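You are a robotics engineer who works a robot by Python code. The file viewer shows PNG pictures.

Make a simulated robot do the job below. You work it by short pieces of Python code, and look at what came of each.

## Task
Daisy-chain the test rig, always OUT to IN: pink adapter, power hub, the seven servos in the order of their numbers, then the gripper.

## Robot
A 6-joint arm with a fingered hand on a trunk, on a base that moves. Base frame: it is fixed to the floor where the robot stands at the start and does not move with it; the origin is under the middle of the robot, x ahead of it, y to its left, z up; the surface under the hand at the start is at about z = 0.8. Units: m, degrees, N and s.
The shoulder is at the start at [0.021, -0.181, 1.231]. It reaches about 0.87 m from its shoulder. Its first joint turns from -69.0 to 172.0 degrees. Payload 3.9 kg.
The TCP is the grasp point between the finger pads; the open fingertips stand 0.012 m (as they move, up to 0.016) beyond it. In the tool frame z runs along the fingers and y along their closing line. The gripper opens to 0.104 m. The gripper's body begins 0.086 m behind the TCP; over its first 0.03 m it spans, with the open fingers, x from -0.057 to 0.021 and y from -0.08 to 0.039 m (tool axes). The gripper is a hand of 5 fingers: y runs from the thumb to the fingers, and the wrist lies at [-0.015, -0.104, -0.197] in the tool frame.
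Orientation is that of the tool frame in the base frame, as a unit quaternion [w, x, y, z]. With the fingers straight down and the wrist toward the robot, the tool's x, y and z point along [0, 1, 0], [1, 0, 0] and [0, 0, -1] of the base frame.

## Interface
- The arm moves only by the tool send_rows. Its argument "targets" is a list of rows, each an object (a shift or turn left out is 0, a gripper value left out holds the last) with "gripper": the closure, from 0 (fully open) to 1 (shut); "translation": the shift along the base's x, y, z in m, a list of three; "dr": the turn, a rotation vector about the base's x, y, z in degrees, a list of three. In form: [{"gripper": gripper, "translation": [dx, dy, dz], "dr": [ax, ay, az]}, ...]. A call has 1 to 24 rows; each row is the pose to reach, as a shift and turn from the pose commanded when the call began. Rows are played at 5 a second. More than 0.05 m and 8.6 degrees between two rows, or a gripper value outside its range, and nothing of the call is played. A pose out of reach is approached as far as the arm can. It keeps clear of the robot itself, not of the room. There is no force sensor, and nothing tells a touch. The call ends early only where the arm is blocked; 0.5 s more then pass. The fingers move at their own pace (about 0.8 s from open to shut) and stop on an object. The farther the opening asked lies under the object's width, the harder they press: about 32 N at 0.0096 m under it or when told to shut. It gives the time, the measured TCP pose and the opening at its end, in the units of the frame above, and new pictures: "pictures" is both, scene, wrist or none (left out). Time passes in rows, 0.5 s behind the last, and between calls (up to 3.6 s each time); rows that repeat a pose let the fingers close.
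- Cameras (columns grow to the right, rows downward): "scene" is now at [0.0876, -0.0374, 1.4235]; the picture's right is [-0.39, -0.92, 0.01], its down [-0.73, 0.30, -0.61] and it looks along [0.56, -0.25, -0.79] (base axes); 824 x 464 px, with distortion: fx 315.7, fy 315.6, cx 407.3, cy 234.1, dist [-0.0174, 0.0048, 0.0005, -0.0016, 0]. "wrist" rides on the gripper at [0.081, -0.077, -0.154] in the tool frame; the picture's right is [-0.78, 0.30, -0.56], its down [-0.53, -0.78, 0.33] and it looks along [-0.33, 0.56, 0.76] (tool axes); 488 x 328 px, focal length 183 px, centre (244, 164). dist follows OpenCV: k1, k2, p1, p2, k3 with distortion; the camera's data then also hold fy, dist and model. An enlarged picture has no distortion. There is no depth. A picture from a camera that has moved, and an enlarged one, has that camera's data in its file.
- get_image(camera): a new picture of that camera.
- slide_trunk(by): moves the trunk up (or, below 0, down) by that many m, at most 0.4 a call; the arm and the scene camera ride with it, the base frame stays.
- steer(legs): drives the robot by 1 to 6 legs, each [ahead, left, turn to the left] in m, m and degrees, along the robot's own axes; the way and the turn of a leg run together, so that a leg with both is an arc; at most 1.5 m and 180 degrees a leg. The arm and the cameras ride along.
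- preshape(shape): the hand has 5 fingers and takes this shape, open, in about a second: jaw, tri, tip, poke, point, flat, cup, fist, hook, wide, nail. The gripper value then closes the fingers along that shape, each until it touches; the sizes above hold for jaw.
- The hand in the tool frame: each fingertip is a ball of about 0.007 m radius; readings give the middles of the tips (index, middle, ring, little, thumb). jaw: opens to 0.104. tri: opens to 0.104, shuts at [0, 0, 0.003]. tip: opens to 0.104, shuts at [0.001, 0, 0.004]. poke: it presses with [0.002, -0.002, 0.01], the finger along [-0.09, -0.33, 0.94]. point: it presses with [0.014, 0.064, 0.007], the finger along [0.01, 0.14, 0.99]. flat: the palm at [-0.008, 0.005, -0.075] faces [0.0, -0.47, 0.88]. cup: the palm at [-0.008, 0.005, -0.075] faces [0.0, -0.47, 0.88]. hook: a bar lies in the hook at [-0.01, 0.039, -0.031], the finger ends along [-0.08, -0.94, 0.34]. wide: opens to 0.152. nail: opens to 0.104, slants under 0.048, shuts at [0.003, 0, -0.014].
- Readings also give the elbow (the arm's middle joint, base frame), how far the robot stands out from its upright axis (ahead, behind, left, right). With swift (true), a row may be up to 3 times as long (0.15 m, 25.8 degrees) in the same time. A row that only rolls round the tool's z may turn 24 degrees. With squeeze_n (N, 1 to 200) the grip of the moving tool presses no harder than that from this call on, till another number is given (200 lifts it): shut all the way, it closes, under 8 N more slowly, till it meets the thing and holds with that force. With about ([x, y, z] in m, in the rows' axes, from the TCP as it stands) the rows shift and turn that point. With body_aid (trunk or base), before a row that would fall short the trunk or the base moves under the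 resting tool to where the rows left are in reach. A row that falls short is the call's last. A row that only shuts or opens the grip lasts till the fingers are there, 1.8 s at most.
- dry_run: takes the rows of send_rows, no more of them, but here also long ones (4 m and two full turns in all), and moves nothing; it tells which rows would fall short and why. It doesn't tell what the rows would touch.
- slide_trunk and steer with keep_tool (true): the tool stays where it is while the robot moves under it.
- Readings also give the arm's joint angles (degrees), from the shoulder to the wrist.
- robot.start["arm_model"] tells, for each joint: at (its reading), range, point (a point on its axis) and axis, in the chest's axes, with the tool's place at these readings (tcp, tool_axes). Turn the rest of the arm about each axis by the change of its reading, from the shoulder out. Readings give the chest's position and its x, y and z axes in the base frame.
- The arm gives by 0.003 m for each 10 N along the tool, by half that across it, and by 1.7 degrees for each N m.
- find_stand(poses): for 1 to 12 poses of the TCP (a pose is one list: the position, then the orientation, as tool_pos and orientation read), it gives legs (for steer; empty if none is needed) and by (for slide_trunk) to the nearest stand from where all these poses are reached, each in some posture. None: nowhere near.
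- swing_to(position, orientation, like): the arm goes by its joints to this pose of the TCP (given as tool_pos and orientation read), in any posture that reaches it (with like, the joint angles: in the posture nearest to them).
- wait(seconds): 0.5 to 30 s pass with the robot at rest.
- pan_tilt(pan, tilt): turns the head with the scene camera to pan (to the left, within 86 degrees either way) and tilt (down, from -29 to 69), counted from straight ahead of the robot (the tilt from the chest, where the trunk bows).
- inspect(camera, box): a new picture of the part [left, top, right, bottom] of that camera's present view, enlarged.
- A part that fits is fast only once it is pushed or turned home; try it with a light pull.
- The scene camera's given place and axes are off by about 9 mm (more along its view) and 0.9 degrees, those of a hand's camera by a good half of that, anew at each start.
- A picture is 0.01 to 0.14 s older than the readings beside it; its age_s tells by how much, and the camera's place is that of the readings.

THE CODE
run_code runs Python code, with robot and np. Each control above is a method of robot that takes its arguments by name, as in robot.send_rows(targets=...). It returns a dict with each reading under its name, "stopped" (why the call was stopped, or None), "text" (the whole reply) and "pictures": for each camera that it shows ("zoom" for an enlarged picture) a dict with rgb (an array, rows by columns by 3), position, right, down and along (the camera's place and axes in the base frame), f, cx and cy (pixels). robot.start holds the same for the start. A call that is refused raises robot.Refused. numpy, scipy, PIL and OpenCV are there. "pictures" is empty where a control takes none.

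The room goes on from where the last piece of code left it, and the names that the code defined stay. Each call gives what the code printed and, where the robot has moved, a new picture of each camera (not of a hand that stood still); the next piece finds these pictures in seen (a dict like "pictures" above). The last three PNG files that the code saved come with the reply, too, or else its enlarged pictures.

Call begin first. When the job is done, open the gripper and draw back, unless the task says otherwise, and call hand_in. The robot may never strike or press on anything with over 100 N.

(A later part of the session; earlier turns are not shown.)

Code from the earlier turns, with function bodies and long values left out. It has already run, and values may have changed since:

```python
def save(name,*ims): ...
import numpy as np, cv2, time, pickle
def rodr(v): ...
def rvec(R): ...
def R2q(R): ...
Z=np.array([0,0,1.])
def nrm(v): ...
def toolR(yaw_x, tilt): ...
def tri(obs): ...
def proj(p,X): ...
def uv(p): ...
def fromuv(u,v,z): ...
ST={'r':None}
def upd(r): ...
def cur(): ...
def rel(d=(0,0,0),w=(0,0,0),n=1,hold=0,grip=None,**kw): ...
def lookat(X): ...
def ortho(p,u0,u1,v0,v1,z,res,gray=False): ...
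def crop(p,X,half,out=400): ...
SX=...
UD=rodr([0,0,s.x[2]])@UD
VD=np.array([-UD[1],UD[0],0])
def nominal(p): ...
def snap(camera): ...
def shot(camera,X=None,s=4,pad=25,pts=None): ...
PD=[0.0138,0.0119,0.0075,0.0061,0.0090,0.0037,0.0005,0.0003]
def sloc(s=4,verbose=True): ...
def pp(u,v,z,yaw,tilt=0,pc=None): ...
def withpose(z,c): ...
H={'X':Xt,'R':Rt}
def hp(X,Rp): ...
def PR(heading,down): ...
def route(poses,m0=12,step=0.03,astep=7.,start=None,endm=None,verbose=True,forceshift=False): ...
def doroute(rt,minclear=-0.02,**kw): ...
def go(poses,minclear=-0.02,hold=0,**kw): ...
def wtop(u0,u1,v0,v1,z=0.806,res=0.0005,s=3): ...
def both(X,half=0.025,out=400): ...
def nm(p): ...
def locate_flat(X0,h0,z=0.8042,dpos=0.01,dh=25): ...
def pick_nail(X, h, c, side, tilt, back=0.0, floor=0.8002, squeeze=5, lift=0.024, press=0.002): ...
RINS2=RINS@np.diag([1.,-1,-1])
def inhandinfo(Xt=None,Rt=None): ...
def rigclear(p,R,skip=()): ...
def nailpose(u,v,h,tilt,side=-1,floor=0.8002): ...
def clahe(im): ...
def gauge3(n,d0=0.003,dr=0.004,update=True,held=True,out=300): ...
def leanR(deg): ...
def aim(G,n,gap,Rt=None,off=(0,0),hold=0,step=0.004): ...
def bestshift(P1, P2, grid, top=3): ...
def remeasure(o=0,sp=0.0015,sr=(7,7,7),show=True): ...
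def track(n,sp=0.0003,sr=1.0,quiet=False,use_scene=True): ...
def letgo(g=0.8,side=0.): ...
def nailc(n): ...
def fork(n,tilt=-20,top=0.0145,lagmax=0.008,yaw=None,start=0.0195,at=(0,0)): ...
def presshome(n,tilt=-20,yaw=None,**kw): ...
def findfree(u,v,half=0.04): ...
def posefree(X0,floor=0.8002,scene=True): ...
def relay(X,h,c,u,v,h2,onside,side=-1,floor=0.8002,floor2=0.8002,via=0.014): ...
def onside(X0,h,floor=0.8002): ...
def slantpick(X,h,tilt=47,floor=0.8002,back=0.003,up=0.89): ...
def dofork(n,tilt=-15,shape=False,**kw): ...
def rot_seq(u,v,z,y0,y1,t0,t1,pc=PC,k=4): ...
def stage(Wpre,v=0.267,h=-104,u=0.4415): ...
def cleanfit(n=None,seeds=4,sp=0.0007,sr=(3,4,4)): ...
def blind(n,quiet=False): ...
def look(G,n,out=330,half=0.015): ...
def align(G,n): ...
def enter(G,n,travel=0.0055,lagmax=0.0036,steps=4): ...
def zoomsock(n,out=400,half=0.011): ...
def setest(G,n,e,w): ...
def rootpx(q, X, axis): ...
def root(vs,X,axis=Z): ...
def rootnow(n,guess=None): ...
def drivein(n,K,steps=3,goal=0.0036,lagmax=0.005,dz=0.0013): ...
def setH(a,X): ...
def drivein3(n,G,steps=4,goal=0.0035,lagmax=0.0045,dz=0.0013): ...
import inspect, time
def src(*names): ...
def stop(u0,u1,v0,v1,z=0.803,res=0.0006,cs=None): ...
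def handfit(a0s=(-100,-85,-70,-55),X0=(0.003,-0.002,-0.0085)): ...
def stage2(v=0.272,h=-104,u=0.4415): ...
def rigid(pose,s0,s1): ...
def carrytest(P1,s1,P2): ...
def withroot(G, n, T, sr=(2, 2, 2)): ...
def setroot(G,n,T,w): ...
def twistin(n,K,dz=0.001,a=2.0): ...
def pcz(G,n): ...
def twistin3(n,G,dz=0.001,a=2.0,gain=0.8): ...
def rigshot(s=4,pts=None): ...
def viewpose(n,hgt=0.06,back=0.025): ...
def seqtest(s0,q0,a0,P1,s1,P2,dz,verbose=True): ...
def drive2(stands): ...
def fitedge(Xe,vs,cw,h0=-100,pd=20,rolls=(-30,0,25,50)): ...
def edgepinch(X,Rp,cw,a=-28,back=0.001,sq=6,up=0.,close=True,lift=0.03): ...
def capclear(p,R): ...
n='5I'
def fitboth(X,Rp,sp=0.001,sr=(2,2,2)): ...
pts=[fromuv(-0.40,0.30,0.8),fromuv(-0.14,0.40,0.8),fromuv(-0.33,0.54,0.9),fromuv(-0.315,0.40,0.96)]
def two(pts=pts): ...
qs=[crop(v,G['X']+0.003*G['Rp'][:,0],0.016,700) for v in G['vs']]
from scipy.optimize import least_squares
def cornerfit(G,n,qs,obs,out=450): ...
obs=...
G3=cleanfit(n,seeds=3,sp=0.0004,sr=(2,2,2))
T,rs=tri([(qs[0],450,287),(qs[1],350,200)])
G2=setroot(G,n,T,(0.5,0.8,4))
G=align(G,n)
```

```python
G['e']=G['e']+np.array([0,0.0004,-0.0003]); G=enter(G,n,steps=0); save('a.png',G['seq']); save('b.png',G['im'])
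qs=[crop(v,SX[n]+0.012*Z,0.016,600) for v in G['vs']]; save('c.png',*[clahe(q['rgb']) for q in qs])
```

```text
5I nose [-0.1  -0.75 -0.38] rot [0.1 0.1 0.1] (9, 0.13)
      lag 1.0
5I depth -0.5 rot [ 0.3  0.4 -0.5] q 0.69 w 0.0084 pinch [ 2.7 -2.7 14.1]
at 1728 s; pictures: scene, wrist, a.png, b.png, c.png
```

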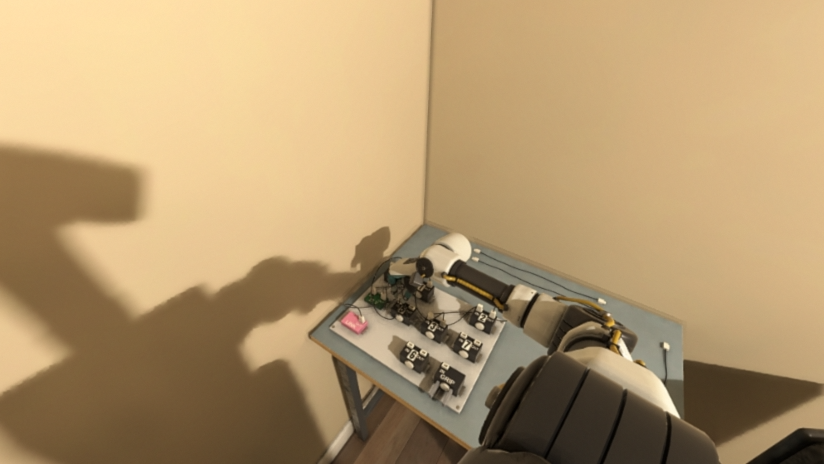

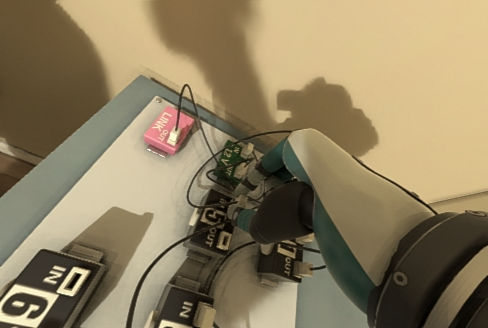

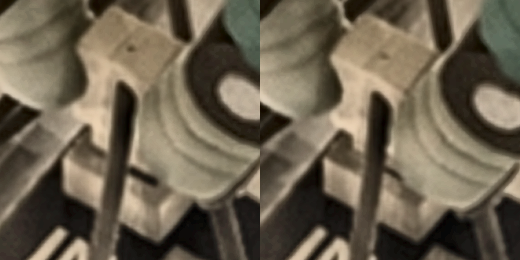

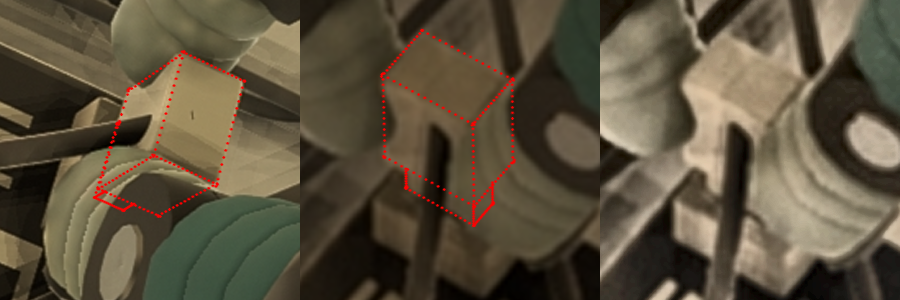

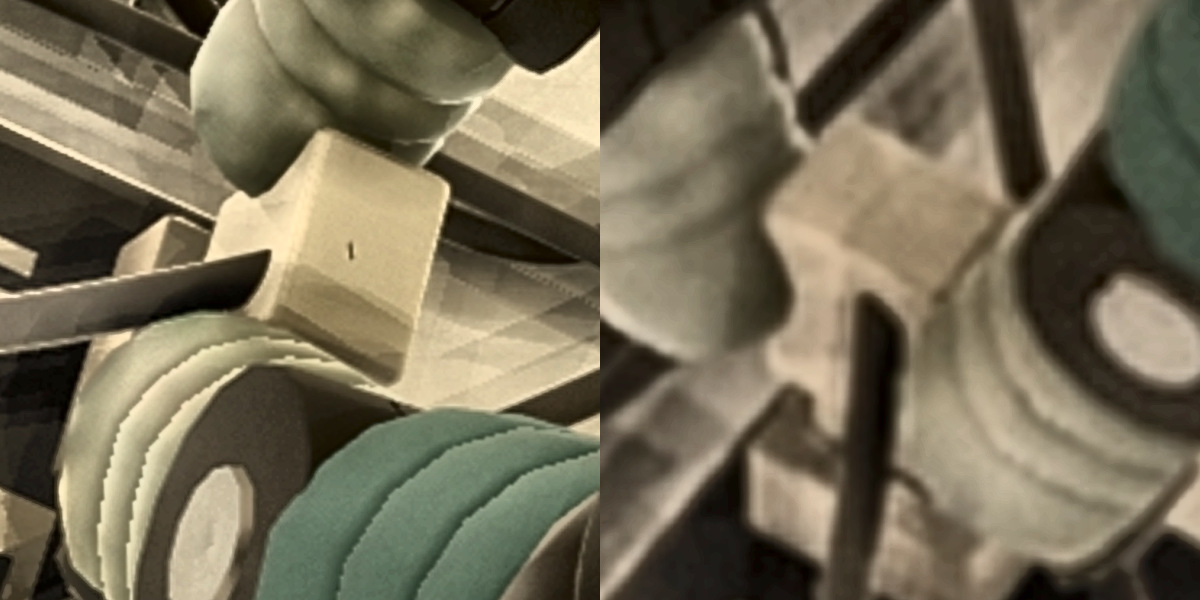

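```python
ims=[]
for k in range(3):
    G=twistin3(n,G,0.0011,2.0,gain=0.55); ims.append(G['pic'])
    if G['d']>0.0035 or H['lag']>0.004 or G['q']<0.5: break
save('a.png',*ims); save('b.png',G['im'])
```

```text
5I depth 0.5 rot [-0.7 -0.  -1. ] q 0.72 w 0.0084 pinch [ 2.6 -2.5 13.3]
     lag 1.3
5I depth 0.9 rot [-0.9  0.3 -0.6] q 0.77 w 0.0084 pinch [ 2.8 -2.4 12.7]
     lag 1.7
5I depth 0.8 rot [-0.6  0.2 -1. ] q 0.70 w 0.0085 pinch [ 2.4 -2.  12.1]
     lag 2.3
at 1731 s; pictures: scene, wrist, a.png, b.png
```

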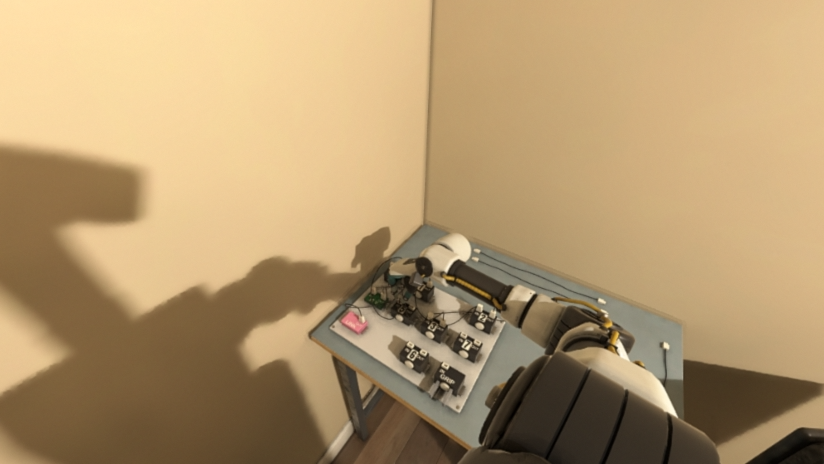

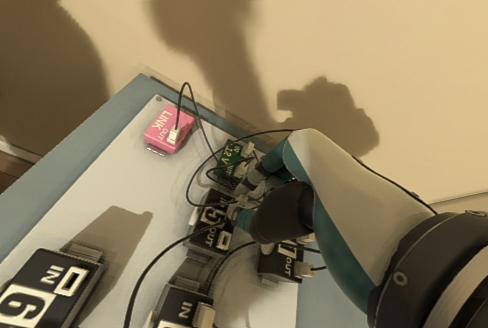

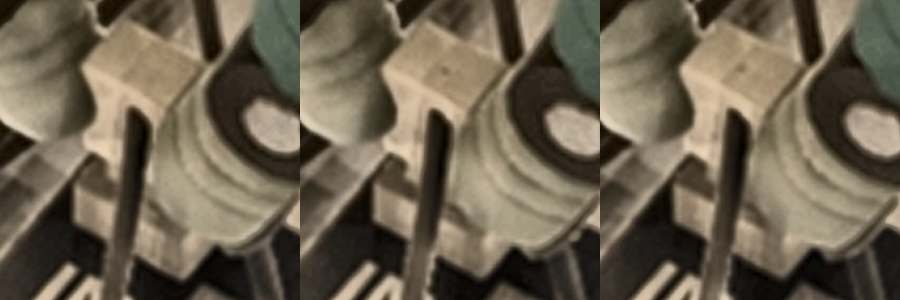

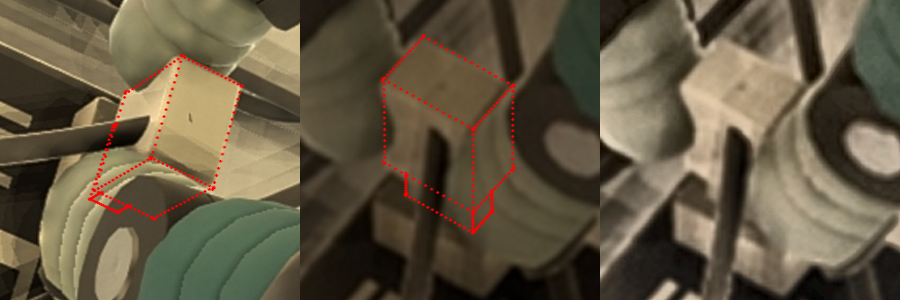

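```python
rel(grip=1.0,hold=1,squeeze_n=10); G=gauge3(n,d0=0.001,dr=0.002,update=False); ims=[]
for k in range(3):
    G=twistin3(n,G,0.0011,2.0,gain=0.55); ims.append(G['pic'])
    if G['d']>0.0035 or H['lag']>0.0052 or G['q']<0.5 or pcz(G,n)<0.0092: break
save('a.png',*ims); save('b.png',G['im'])
```

```text
5I depth 1.7 rot [-0.3 -1.6  0.8] q 0.80 w 0.0057 pinch [ 1.8 -2.6 12.4]
5I depth 2.9 rot [ 6.6  0.3 -1.9] q 0.51 w 0.0060 pinch [ 2.  -2.6 11.5]
     lag 2.4
5I depth 2.0 rot [ 0.2  0.5 -2.1] q 0.58 w 0.0061 pinch [ 1.9 -1.  11.1]
     lag 3.1
5I depth 3.0 rot [-4.2 -1.  -1.1] q 0.76 w 0.0062 pinch [ 2.  -1.3 10.2]
     lag 3.4
at 1735 s; pictures: scene, wrist, a.png, b.png
```

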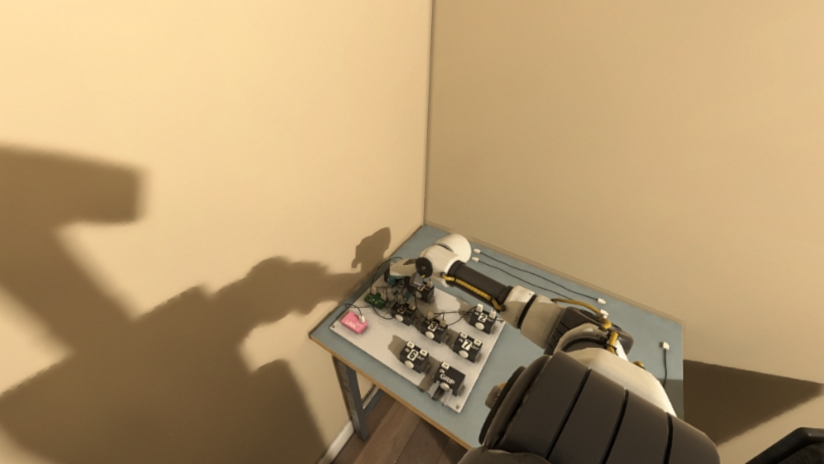

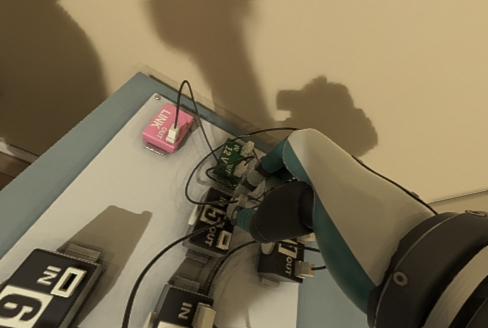

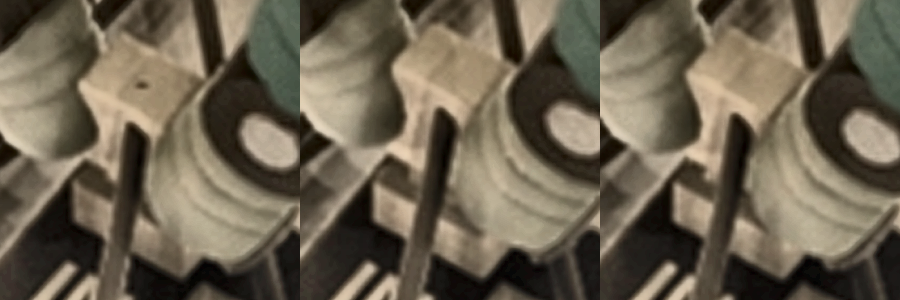

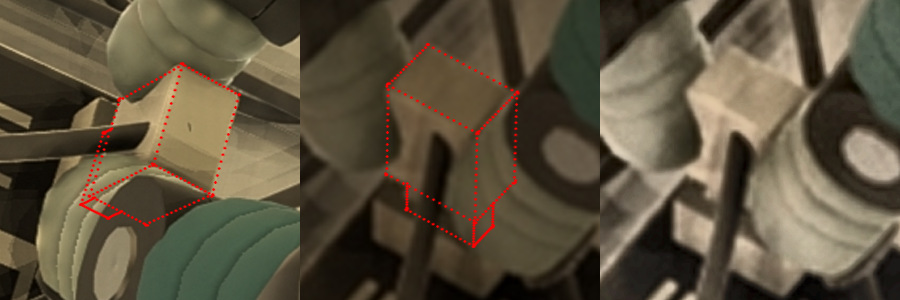

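```python
ims=[]
for k in range(2):
    G=twistin3(n,G,0.0008,2.0,gain=0.55); ims.append(G['pic'])
    if G['d']>0.0038 or H['lag']>0.0055 or G['q']<0.5 or pcz(G,n)<0.0085: break
save('a.png',*ims); save('b.png',G['im'])
```

```text
5I depth 3.3 rot [ 2.4  1.6 -1.8] q 0.69 w 0.0062 pinch [ 2.3 -2.1  9.5]
     lag 3.5
5I depth 4.6 rot [ 5.8  1.2 -2.5] q 0.46 w 0.0062 pinch [ 2.  -2.5  8.2]
     lag 3.0
at 1738 s; pictures: scene, wrist, a.png, b.png
```

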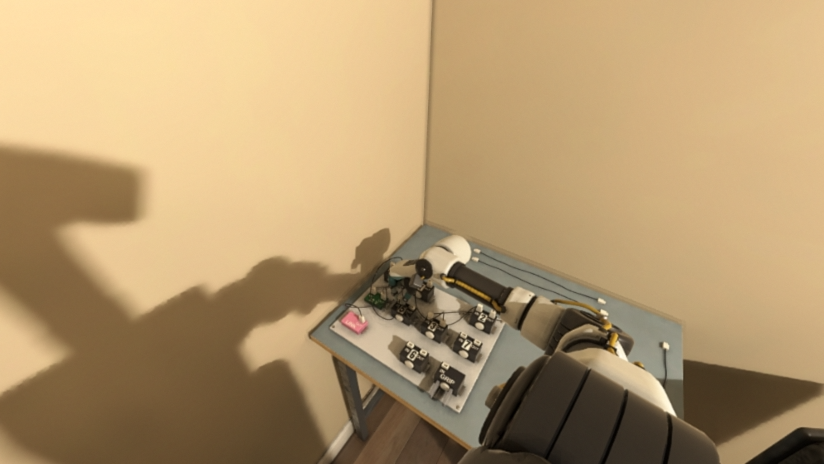

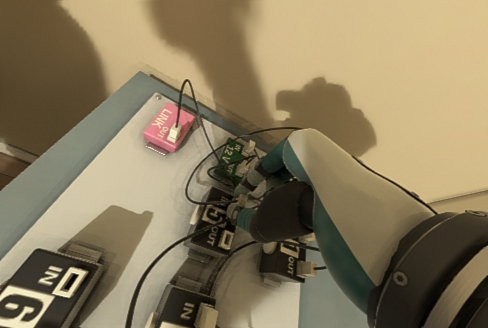

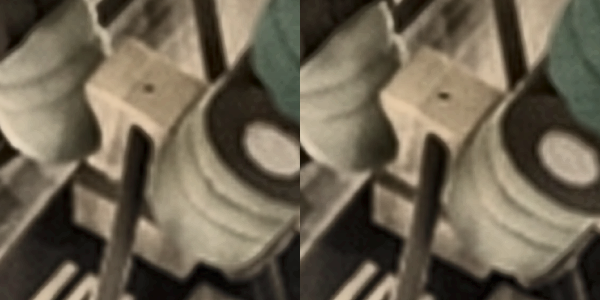

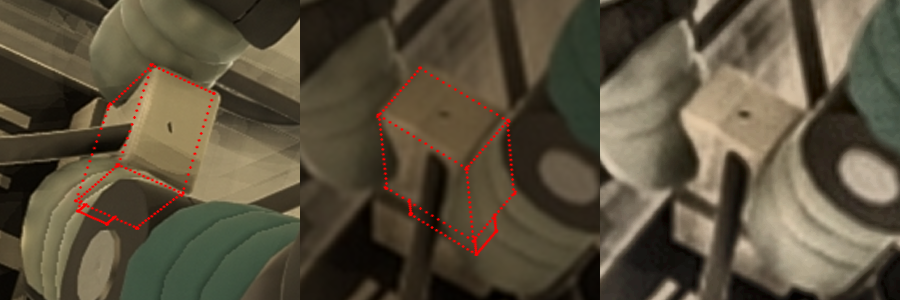

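```python
letgo(0.83,0.001); G=gauge3(n,d0=0.0045,held=False,out=400); save('a.png',G['im'])
```

```text
5I depth 5.0 rot [-3.2  1.5 -0.8] q 0.75 w 0.0195 pinch [ 1.7 13.5 37.8]
at 1741 s; pictures: scene, wrist, a.png
```

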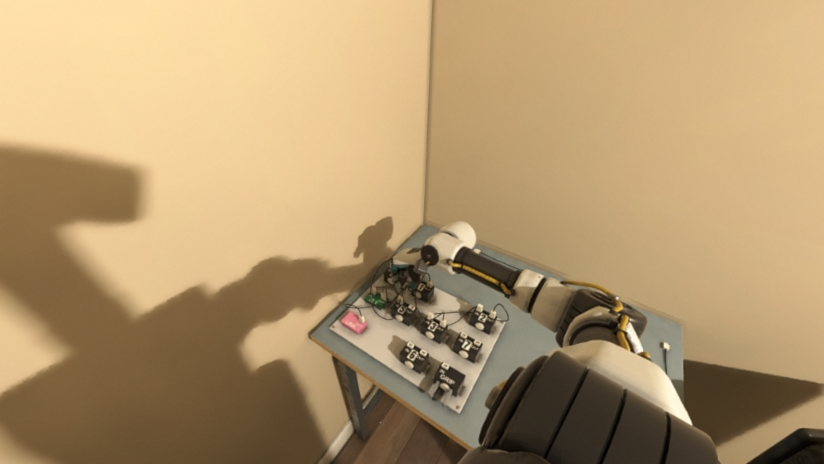

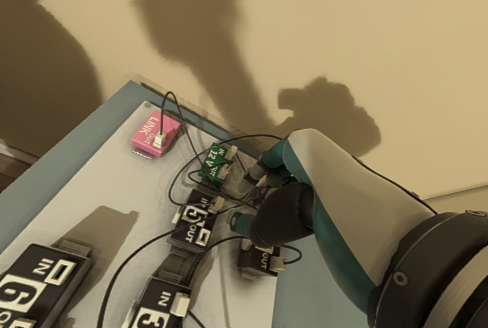

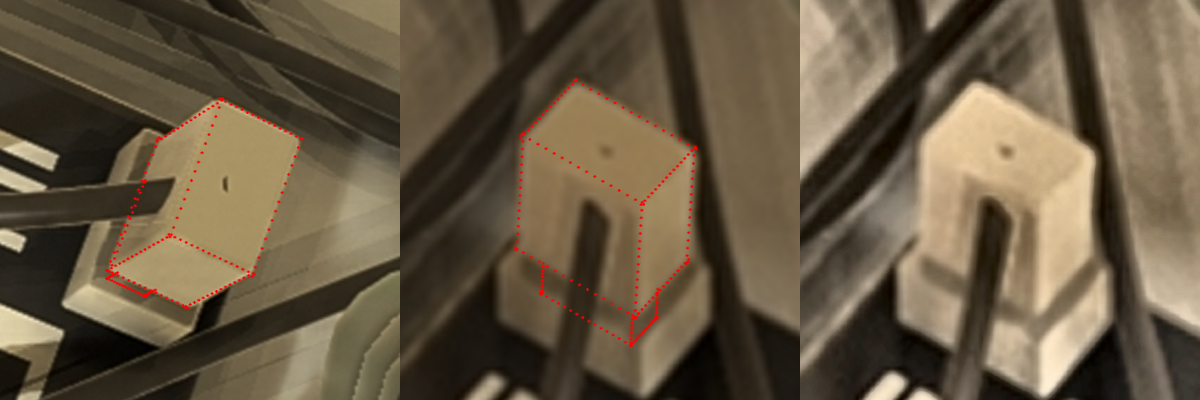

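```python
im=dofork(n,shape=True,start=0.0175); save('a.png',im); save('b.png',rigshot(4,pts))
```

```text
route [('move', 0, 3, 50)] end q [3, 49, 0, 81, 76, -56, -20] (0.027, 'thumb-5O')
fork [-0.4 -0.2 17.8] 0.0033
    [-0.3 -0.1 15.7] lag -0.2 0.0034
    [-0.1  1.1 15.6] lag 1.8 0.0042
    [-0.3  1.1 15.3] lag 3.5 0.0042
    [-0.   0.  13.8] lag 3.9 0.0032
    [ 0.8 -0.1 14.8] lag 6.9 0.0037
    [ 0.  -0.5 14.2] lag 8.3 0.0058
5I depth 6.5 rot [-2.8 -0.6 -0.4] q 0.69 w 0.0223 pinch [-1.2 22.1 51.9]
at 1760 s; pictures: scene, wrist, a.png, b.png
```

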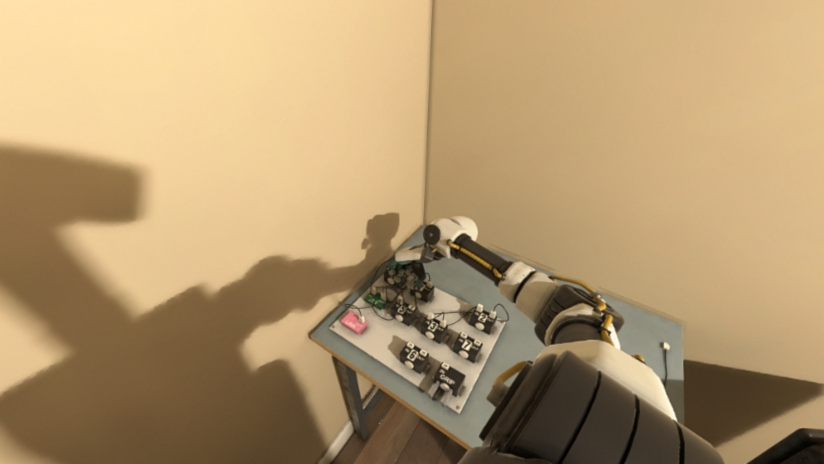

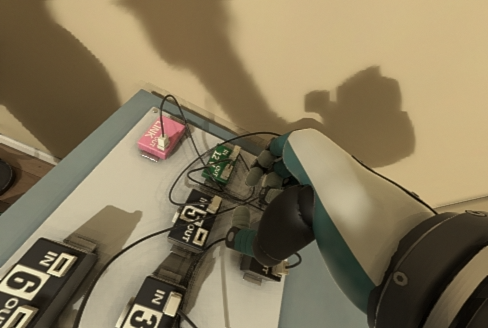

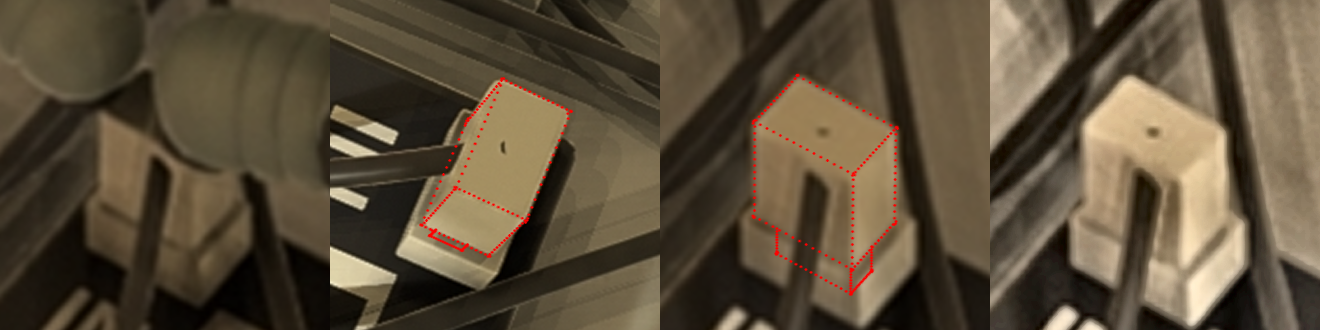

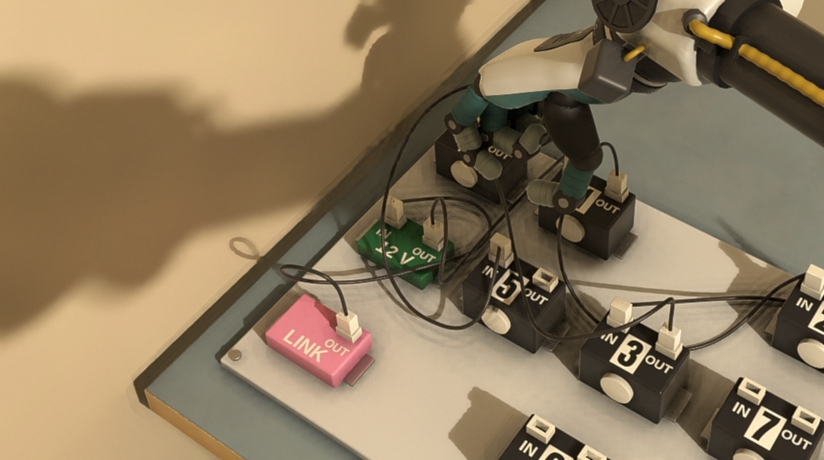

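```python
u_,v_,h_=0.232,0.74,-101
p,R=cur(); print(rigclear(*nailpose(u_,v_,h_,5)))
go([(p+0.06*Z,R),pp(0.0,0.55,1.0,135,5),pp(u_,v_-0.02,0.90,h_+180,5),pp(u_,v_,0.865,h_+180,5)],tail=[pp(u_,v_,0.808,h_+180,5)],m0=14,hold=2,minclear=0.0)
lookat(fromuv(0.2,0.6,0.8))
X,h,im,c=locate_flat(fromuv(u_,v_,0.804),h_); print(uv(X),h,ST['r']['grip_width'],rigclear(*nailpose(*uv(X)[:2],h,5)))
c2,im2=wtop(0.14,0.30,0.68,0.82,z=0.804,res=0.0004,s=4); save('a.png',im,im2)
```

```text
(0.0233, 'thumb-table')
route [('shift', (0.2, -0.04, 50.0, 0.1)), ('move', 0, 25, 32)] end q [12, 41, 0, 44, 10, -41, 49] (0.024, 'thumb-table')
stand (0.202, -0.035, 50.1) 0.099 tool moved mm [-1.9  1.2 -0.3] J [47.7, 8.2, 0.0, 43.5, 39.2, -69.3, -36.0]
plug [229.7 741.4 804.2] heading -100.6 {'n': 89, 'vis': 97, 'inl': 68, 'med': 0.26}
[0.2297 0.7414 0.8042] -100.63959438840173 0.0227 (0.0233, 'thumb-table')
at 1772 s; pictures: scene, wrist, a.png
```

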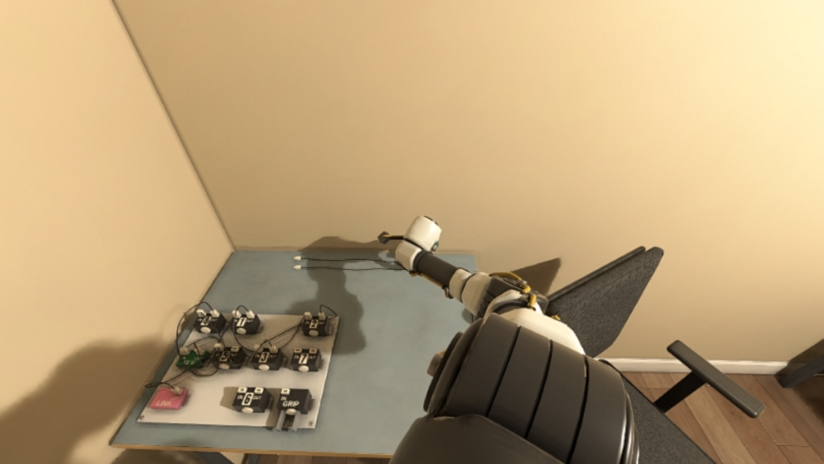

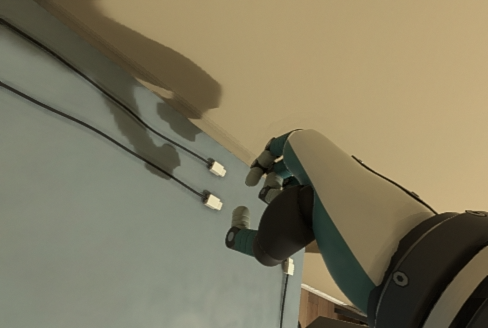

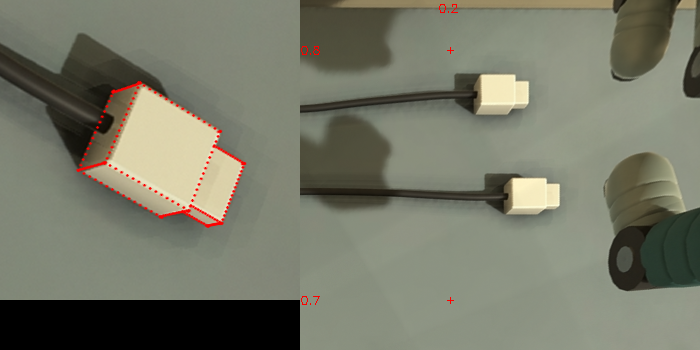

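```python
im=pick_nail(X,h,c,-1,5,press=0.001); rel(0.02*Z-0.005*UD-0.004*VD,n=3,hold=2); 
p,R=cur(); vs,cr,cw=both(p+R@H['X'],0.04,400); save('a.png',im); save('b.png',cr[0]['rgb'],cr[1]['rgb'])
```

```text
down: read-target [-0.5  1.3  1.5]
width [0.0076] 0.0063 [0.0033, 0.0097, -0.0131] [0.0036, -0.0143, -0.0145]
loc [None, (27, 0.08)]
at 1780 s; pictures: scene, wrist, a.png, b.png
```

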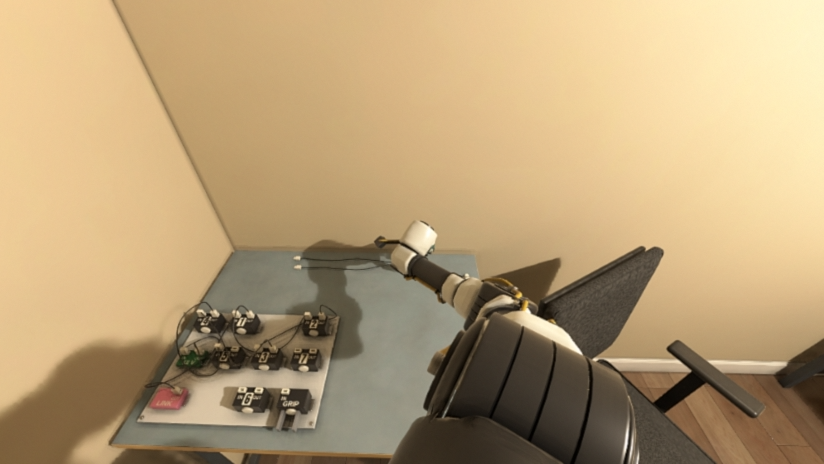

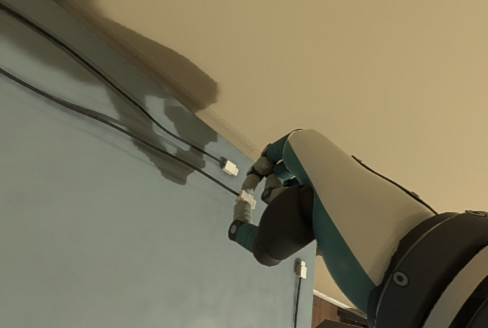

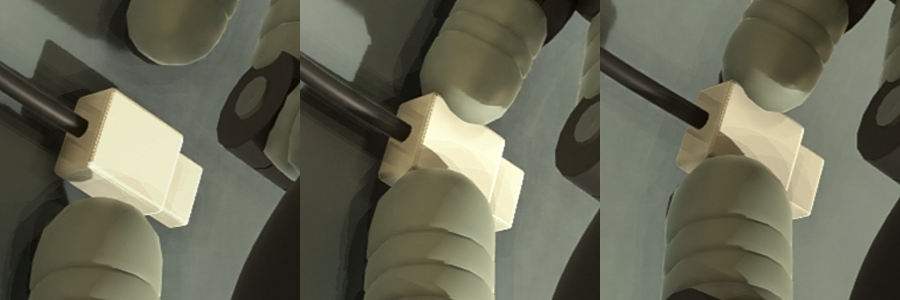

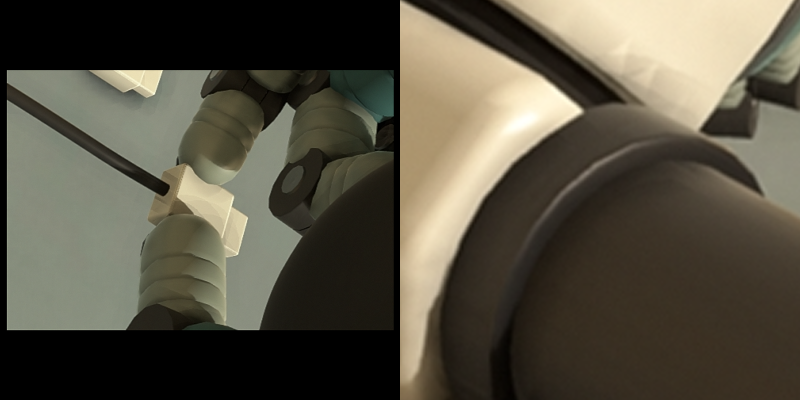

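```python
go([pp(0.18,0.72,0.95,82,25),pp(0.09,0.70,1.10,88,42),pp(0.05,0.68,1.20,95,50),pp(0.15,0.66,1.21,100,50),pp(0.19,0.52,1.21,108,50)],tail=[pp(0.15,0.43,1.21,110,50)],m0=11,minclear=0.0,hold=1)
save('a.png',handfit((-115,-100,-85,-70))); lookat(fromuv(0.15,0.5,0.9))
```

```text
route [('move', 0, 15, 13), ('shift', (0.16, -0.12, 30.0, 0.1)), ('move', 15, 23, 12)] end q [32, -5, 0, 119, -51, -101, -41] (0.047, 'index-bwall')
stand (0.16, -0.129, 29.8) 0.099 tool moved mm [-1.1 -7.9 -1.2] J [70.2, 7.3, 0.0, 32.6, -50.3, -74.6, 1.2]
{'n': 43, 'vis': 71, 'inl': 37, 'med': 0.14} [0.48, 0.46, 0.44, 0.12]
in tool [ 1.6 -2.  -7.5] a -94.1 yaw 16.0 roll -26.4 | tips in plug frame [ 2.3 13.   0.9] [-4.4 -6.4 12.1] w 0.0064
at 1795 s; pictures: scene, wrist, a.png
```

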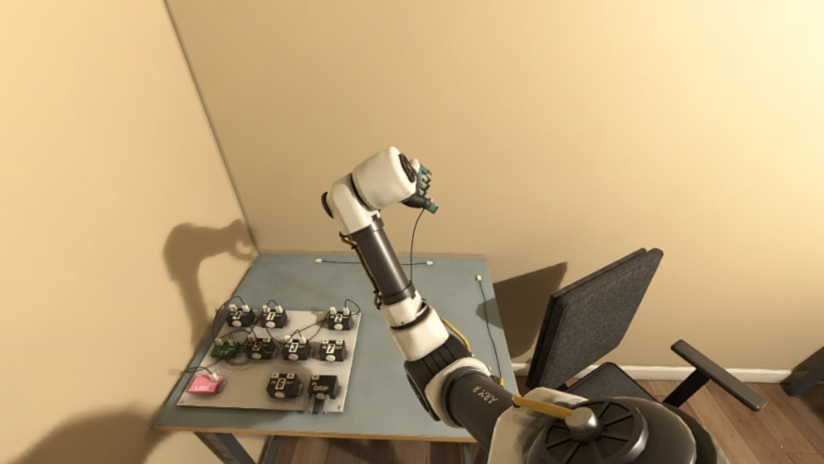

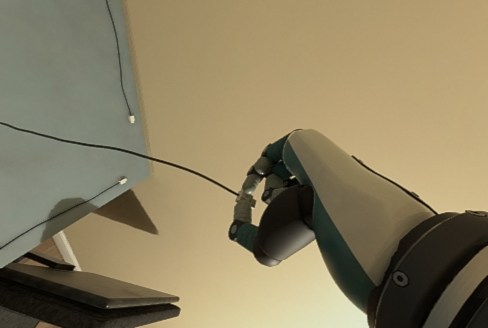

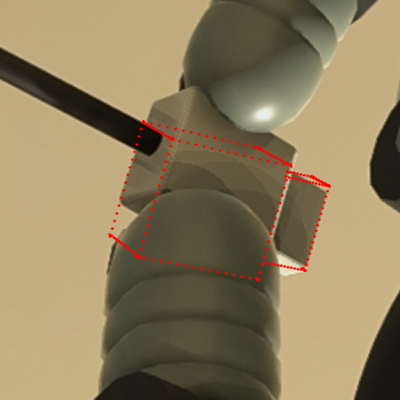

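```python
setH(-88,[0.003,0.0,-0.0085]); VS=0.262; pt,Rt=hp(fromuv(0.4415,VS,0.7975),PR(-106,18))
go([pp(0.15,0.44,1.21,110,50),pp(0.14,0.41,1.17,105,50),pp(0.25,0.335,1.08,90,38),pp(0.39,0.283,0.92,78,15)],tail=[(pt+0.03*Z,Rt),(pt,Rt)],m0=10,endm=18)
a=handfit((-115,-100,-88),X0=(0.003,0.0,-0.0088)); save('a.png',a)
```

```text
route [('move', 0, 4, 10), ('shift', (0.32, -0.28, 30.0, 0.1)), ('move', 4, 19, 18)] end q [-26, 34, 0, 96, 2, -38, 74] (0.03, 'thumb-table')
stand (0.318, -0.275, 29.6) 0.1 tool moved mm [ 3.4 -1.1  0.7] J [57.1, -5.3, 0.0, 59.1, -52.6, -81.1, -10.9]
{'n': 63, 'vis': 67, 'inl': 57, 'med': 0.2} [0.79, 0.78, 0.78]
in tool [ 1.8  0.6 -8.7] a -89.4 yaw 1.3 roll 1.0 | tips in plug frame [-0.4  8.   4.4] [ -1.8 -14.7   6.2] w 0.0061
at 1806 s; pictures: scene, wrist, a.png
```

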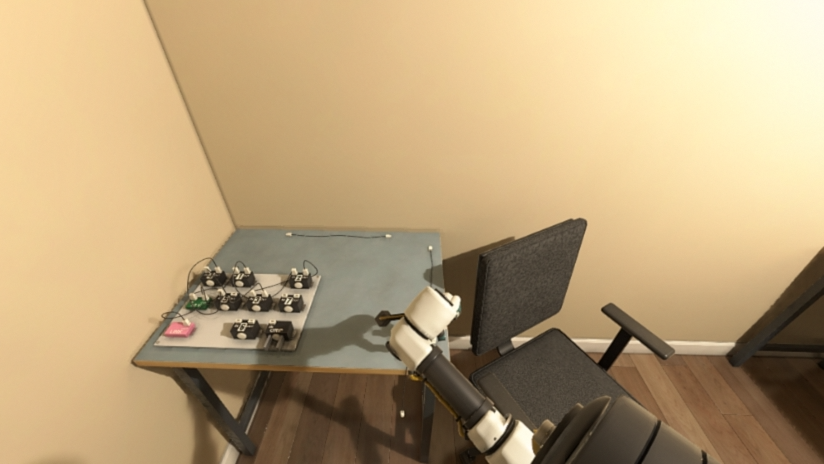

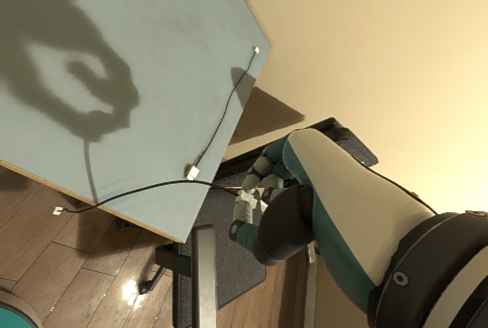

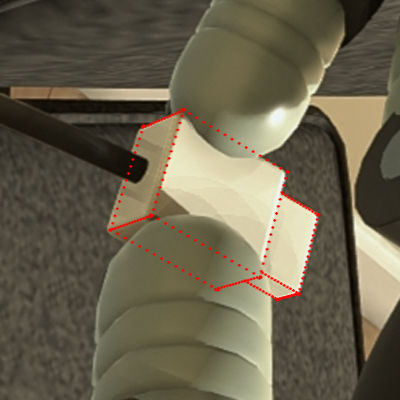

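```python
W=[pp(0.37,0.26,1.0,82,25),pp(0.35,0.26,1.13,88,42),pp(0.33,0.28,1.23,95,50),pp(0.22,0.44,1.23,108,50)]
rt=route(W,m0=10,tail=[pp(0.13,0.48,1.21,110,50)])
if rt: doroute(rt,minclear=0.0,hold=2); print(ST['r']['grip_width'])
```

```text
route [('shift', (0.24, -0.28, 20.0, 0.1)), ('move', 0, 19, 11)] end q [66, -6, 0, 44, -47, -70, -13] (0.122, 'palm-chair')
stand (0.236, -0.279, 20.0) 0.098 tool moved mm [-2.  -0.9 -0.9] J [-0.9, 21.4, 0.0, 106.0, -10.6, -81.1, 31.7]
0.0
at 1814 s; pictures: scene, wrist
```

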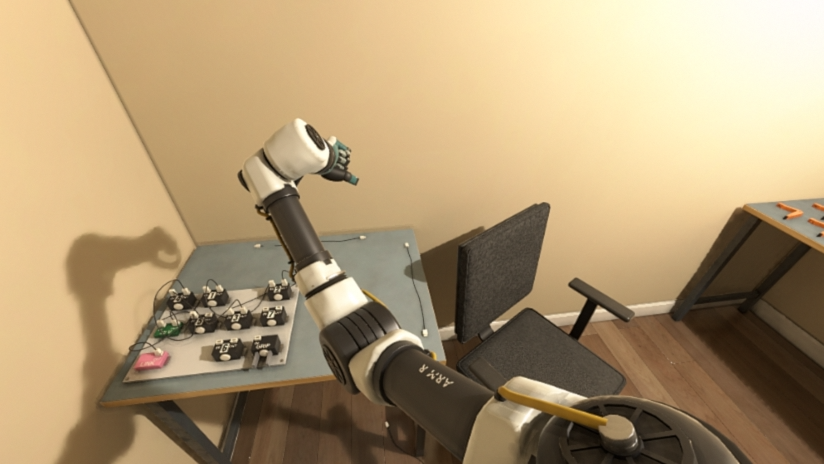

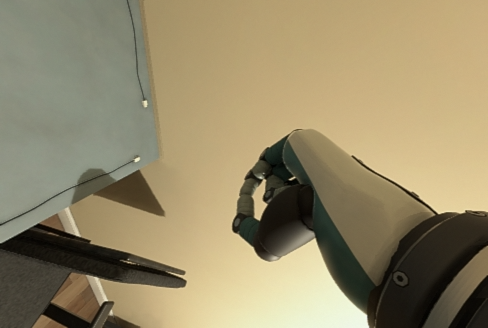

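```python
cs=sloc(); z=withpose(shot('scene',pts=[fromuv(0.2,0.15,0.0),fromuv(0.5,0.45,0.0),fromuv(0.5,0.1,0.0)],s=3,pad=5),cs); save('a.png',z['rgb'])
save('b.png',ortho(z,0.1,0.6,0.05,0.55,0.004,0.0007))
print(ST['r']['text'])
```

```text
loc scene {'n': 26, 'ne': 0, 'med': 0.08, 'd': array([-2.6, -2.8, -1.9]), 'rot': 0.26}
t: 1813.7
tool_pos: [0.3961, -0.3094, 1.2234]
orientation: [0.343, 0.532, 0.733, -0.247]
grip_width: 0.0
shape: nail
fingertips: [[0.0036, 0.0026, -0.0142], [-0.0091, -0.0032, -0.0569], [-0.0242, -0.0046, -0.0639], [-0.0357, -0.0058, -0.0685], [0.0023, -0.0071, -0.0151]]
joint angles: [54.7, -1.6, 0.0, 74.6, -41.3, -82.9, -27.7]
elbow: [0.0211, -0.2436, 1.1678]
joints allow a turn about the tool's z of: [100.0, -80.0]
trunk travel left (down, up): [-0.434, 0.023]
robot x, y, heading: [-0.3185, -0.1805, 20.0]
stands out: [0.679, 0.324, 0.284, 0.371]
chest position: [-0.3446, -0.1942, 1.3314]
chest axes: [[0.9392, 0.3433, -0.0038], [-0.3433, 0.9392, 0.0021], [0.0043, -0.0006, 1.0]]
head pan, tilt: [-39.4, 37.2]
at 1814 s; pictures: a.png, b.png
```

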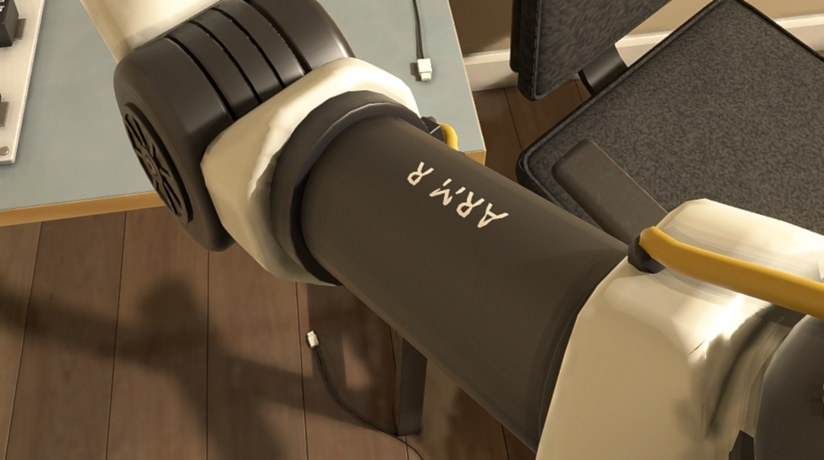

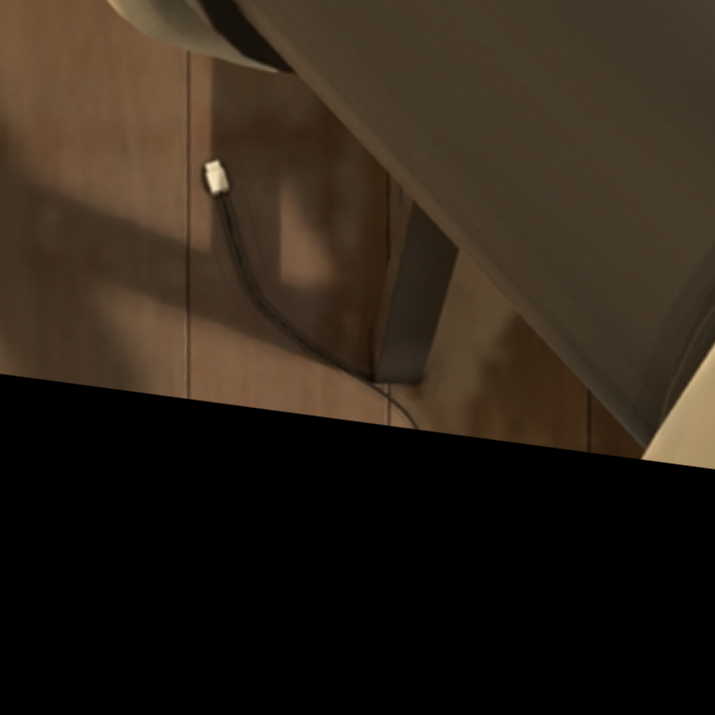

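```python
r=upd(robot.pan_tilt(pan=-45,tilt=60))
cs=nominal(snap('scene')); z=withpose(shot('scene',pts=[fromuv(0.2,0.0,0.0),fromuv(0.55,0.45,0.0),fromuv(0.55,0.0,0.0),fromuv(0.2,0.45,0.0)],s=2.5,pad=5),cs); save('a.png',z['rgb'])
save('b.png',ortho(z,0.1,0.7,-0.1,0.5,0.004,0.0008))
for yaw,tilt in ((120,0),(120,30),(169,0),(80,0),(80,45)):
    p_,R_=pp(0.40,0.15,0.01,yaw,tilt)
    try:
        r=robot.find_stand(poses=[list(map(float,p_))+list(map(float,R2q(R_)))]); print(yaw,tilt,r['text'][:400])
    except Exception as e: print(yaw,tilt,'ERR',e)
```

```text
120 0 legs: None
by: None
120 30 legs: None
by: None
169 0 legs: None
by: None
80 0 legs: None
by: None
80 45 legs: None
by: None
at 1815 s; pictures: scene, wrist, a.png, b.png
```

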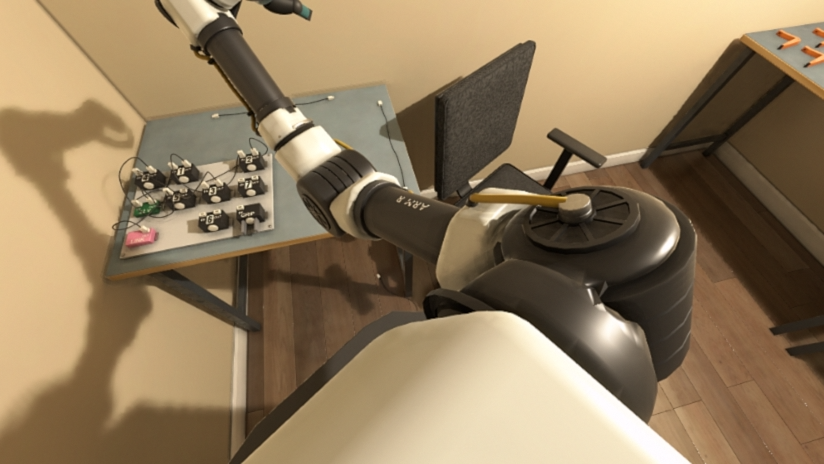

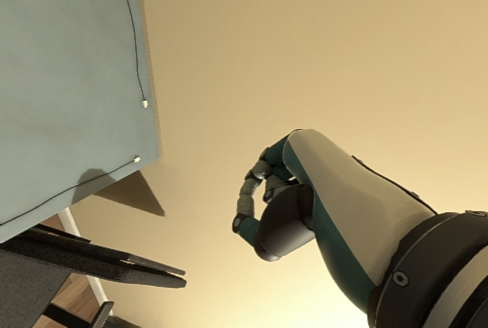

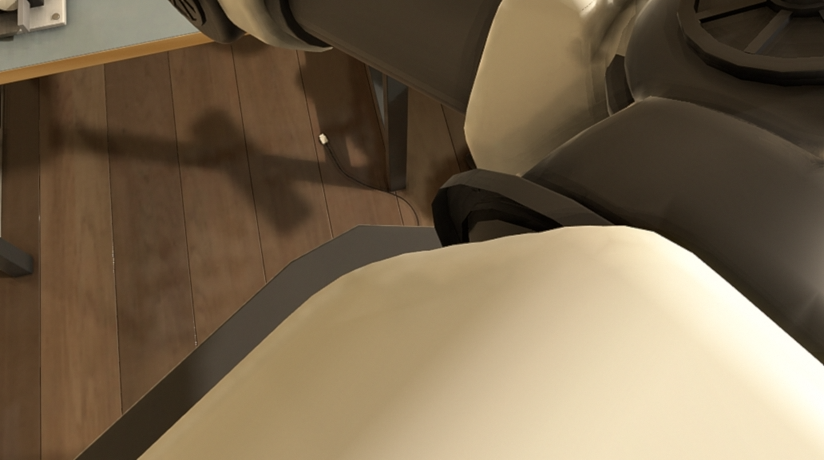

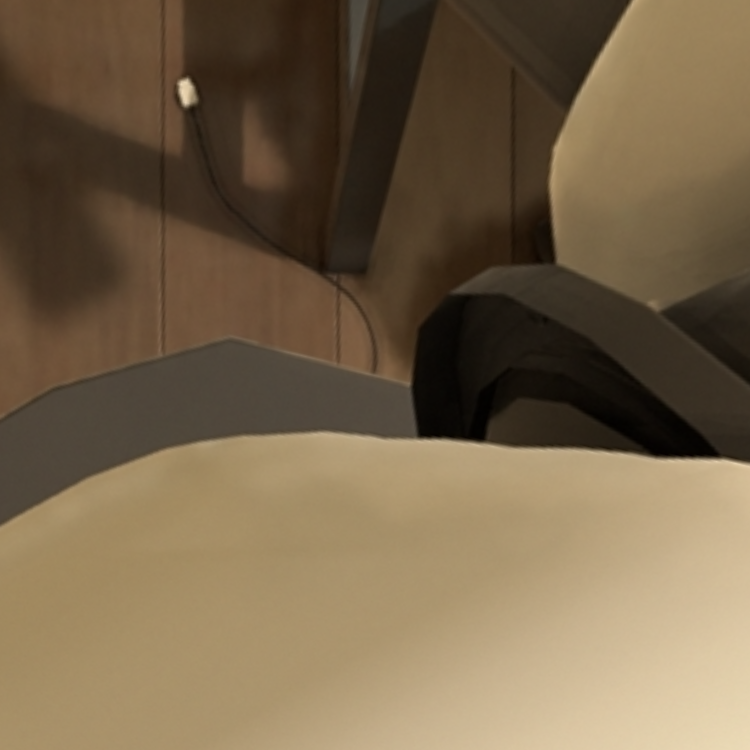

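```python
am=robot.start['arm_model']; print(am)
src('fk_chest','standch','margin')
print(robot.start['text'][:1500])
```

```text
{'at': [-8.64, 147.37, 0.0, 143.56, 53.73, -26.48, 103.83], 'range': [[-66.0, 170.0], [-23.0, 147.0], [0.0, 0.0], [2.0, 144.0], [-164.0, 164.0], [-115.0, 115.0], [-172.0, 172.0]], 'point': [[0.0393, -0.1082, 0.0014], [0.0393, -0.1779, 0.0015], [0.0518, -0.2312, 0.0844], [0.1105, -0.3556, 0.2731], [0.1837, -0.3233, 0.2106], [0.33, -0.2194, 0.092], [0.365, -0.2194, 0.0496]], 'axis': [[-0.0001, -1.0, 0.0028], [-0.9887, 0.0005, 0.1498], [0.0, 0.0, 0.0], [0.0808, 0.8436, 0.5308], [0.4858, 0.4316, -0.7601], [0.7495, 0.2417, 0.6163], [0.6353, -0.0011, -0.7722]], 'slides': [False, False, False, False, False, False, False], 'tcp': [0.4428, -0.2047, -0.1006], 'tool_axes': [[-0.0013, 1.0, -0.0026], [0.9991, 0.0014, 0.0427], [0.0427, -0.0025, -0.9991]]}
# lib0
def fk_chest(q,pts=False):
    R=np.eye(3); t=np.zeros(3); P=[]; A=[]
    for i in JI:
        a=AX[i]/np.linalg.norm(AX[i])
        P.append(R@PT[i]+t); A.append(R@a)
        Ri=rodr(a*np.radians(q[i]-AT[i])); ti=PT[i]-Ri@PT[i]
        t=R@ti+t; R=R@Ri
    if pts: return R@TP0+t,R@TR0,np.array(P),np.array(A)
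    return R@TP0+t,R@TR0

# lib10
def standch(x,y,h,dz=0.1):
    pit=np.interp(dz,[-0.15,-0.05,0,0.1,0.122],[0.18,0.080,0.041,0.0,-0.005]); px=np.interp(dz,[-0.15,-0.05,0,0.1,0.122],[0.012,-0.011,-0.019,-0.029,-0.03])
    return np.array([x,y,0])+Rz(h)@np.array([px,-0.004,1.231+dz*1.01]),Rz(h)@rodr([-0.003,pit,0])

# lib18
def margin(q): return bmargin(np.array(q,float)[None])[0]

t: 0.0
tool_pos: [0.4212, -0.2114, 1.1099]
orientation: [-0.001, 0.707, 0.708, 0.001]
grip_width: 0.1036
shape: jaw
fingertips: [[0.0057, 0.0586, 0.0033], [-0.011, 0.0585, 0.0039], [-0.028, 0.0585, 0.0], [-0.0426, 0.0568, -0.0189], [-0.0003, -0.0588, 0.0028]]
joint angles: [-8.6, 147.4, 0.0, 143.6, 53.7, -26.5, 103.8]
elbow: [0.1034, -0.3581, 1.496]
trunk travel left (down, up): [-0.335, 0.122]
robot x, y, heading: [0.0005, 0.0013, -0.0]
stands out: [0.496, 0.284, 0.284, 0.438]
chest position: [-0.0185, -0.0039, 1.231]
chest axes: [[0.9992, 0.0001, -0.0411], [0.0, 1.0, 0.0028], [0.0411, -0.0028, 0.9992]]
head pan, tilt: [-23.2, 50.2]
at 1815 s; pictures: none, as the robot has not moved
```

```python
def fs(p,R):
    r=robot.find_stand(poses=[list(map(float,p))+list(map(float,R2q(R)))]); return r['legs'],r['by']
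def rolled(yaw,roll,tilt=0): return toolR(yaw,tilt)@rodr([np.radians(roll),0,0])
d=nrm(np.array([0.015,0.104,0.197])); print([ (ro,np.round(rolled(100,ro)@d,2)) for ro in (-28,28)])
t0=time.time()
for z in (0.3,0.15,0.08,0.05,0.03,0.015):
    print(z,[ (ro,fs(fromuv(0.40,0.12,z),rolled(110,ro))) for ro in (0,28)],round(time.time()-t0,1))
```

```text
[(-28, array([ 0.8 ,  0.21, -0.56])), (28, array([-0.01,  0.07, -1.  ]))]
0.3 [(0, ([], -0.4)), (28, ([], -0.4))] 0.5
0.15 [(0, ([[0.0, -0.075, 0.0]], -0.4)), (28, ([[0.075, -0.075, 0.0]], -0.4))] 1.0
0.08 [(0, (None, None)), (28, ([[0.075, -0.075, 0.0]], -0.4))] 1.4
0.05 [(0, (None, None)), (28, (None, None))] 1.8
0.03 [(0, (None, None)), (28, (None, None))] 2.2
0.015 [(0, (None, None)), (28, (None, None))] 2.6
at 1815 s; pictures: scene, wrist
```

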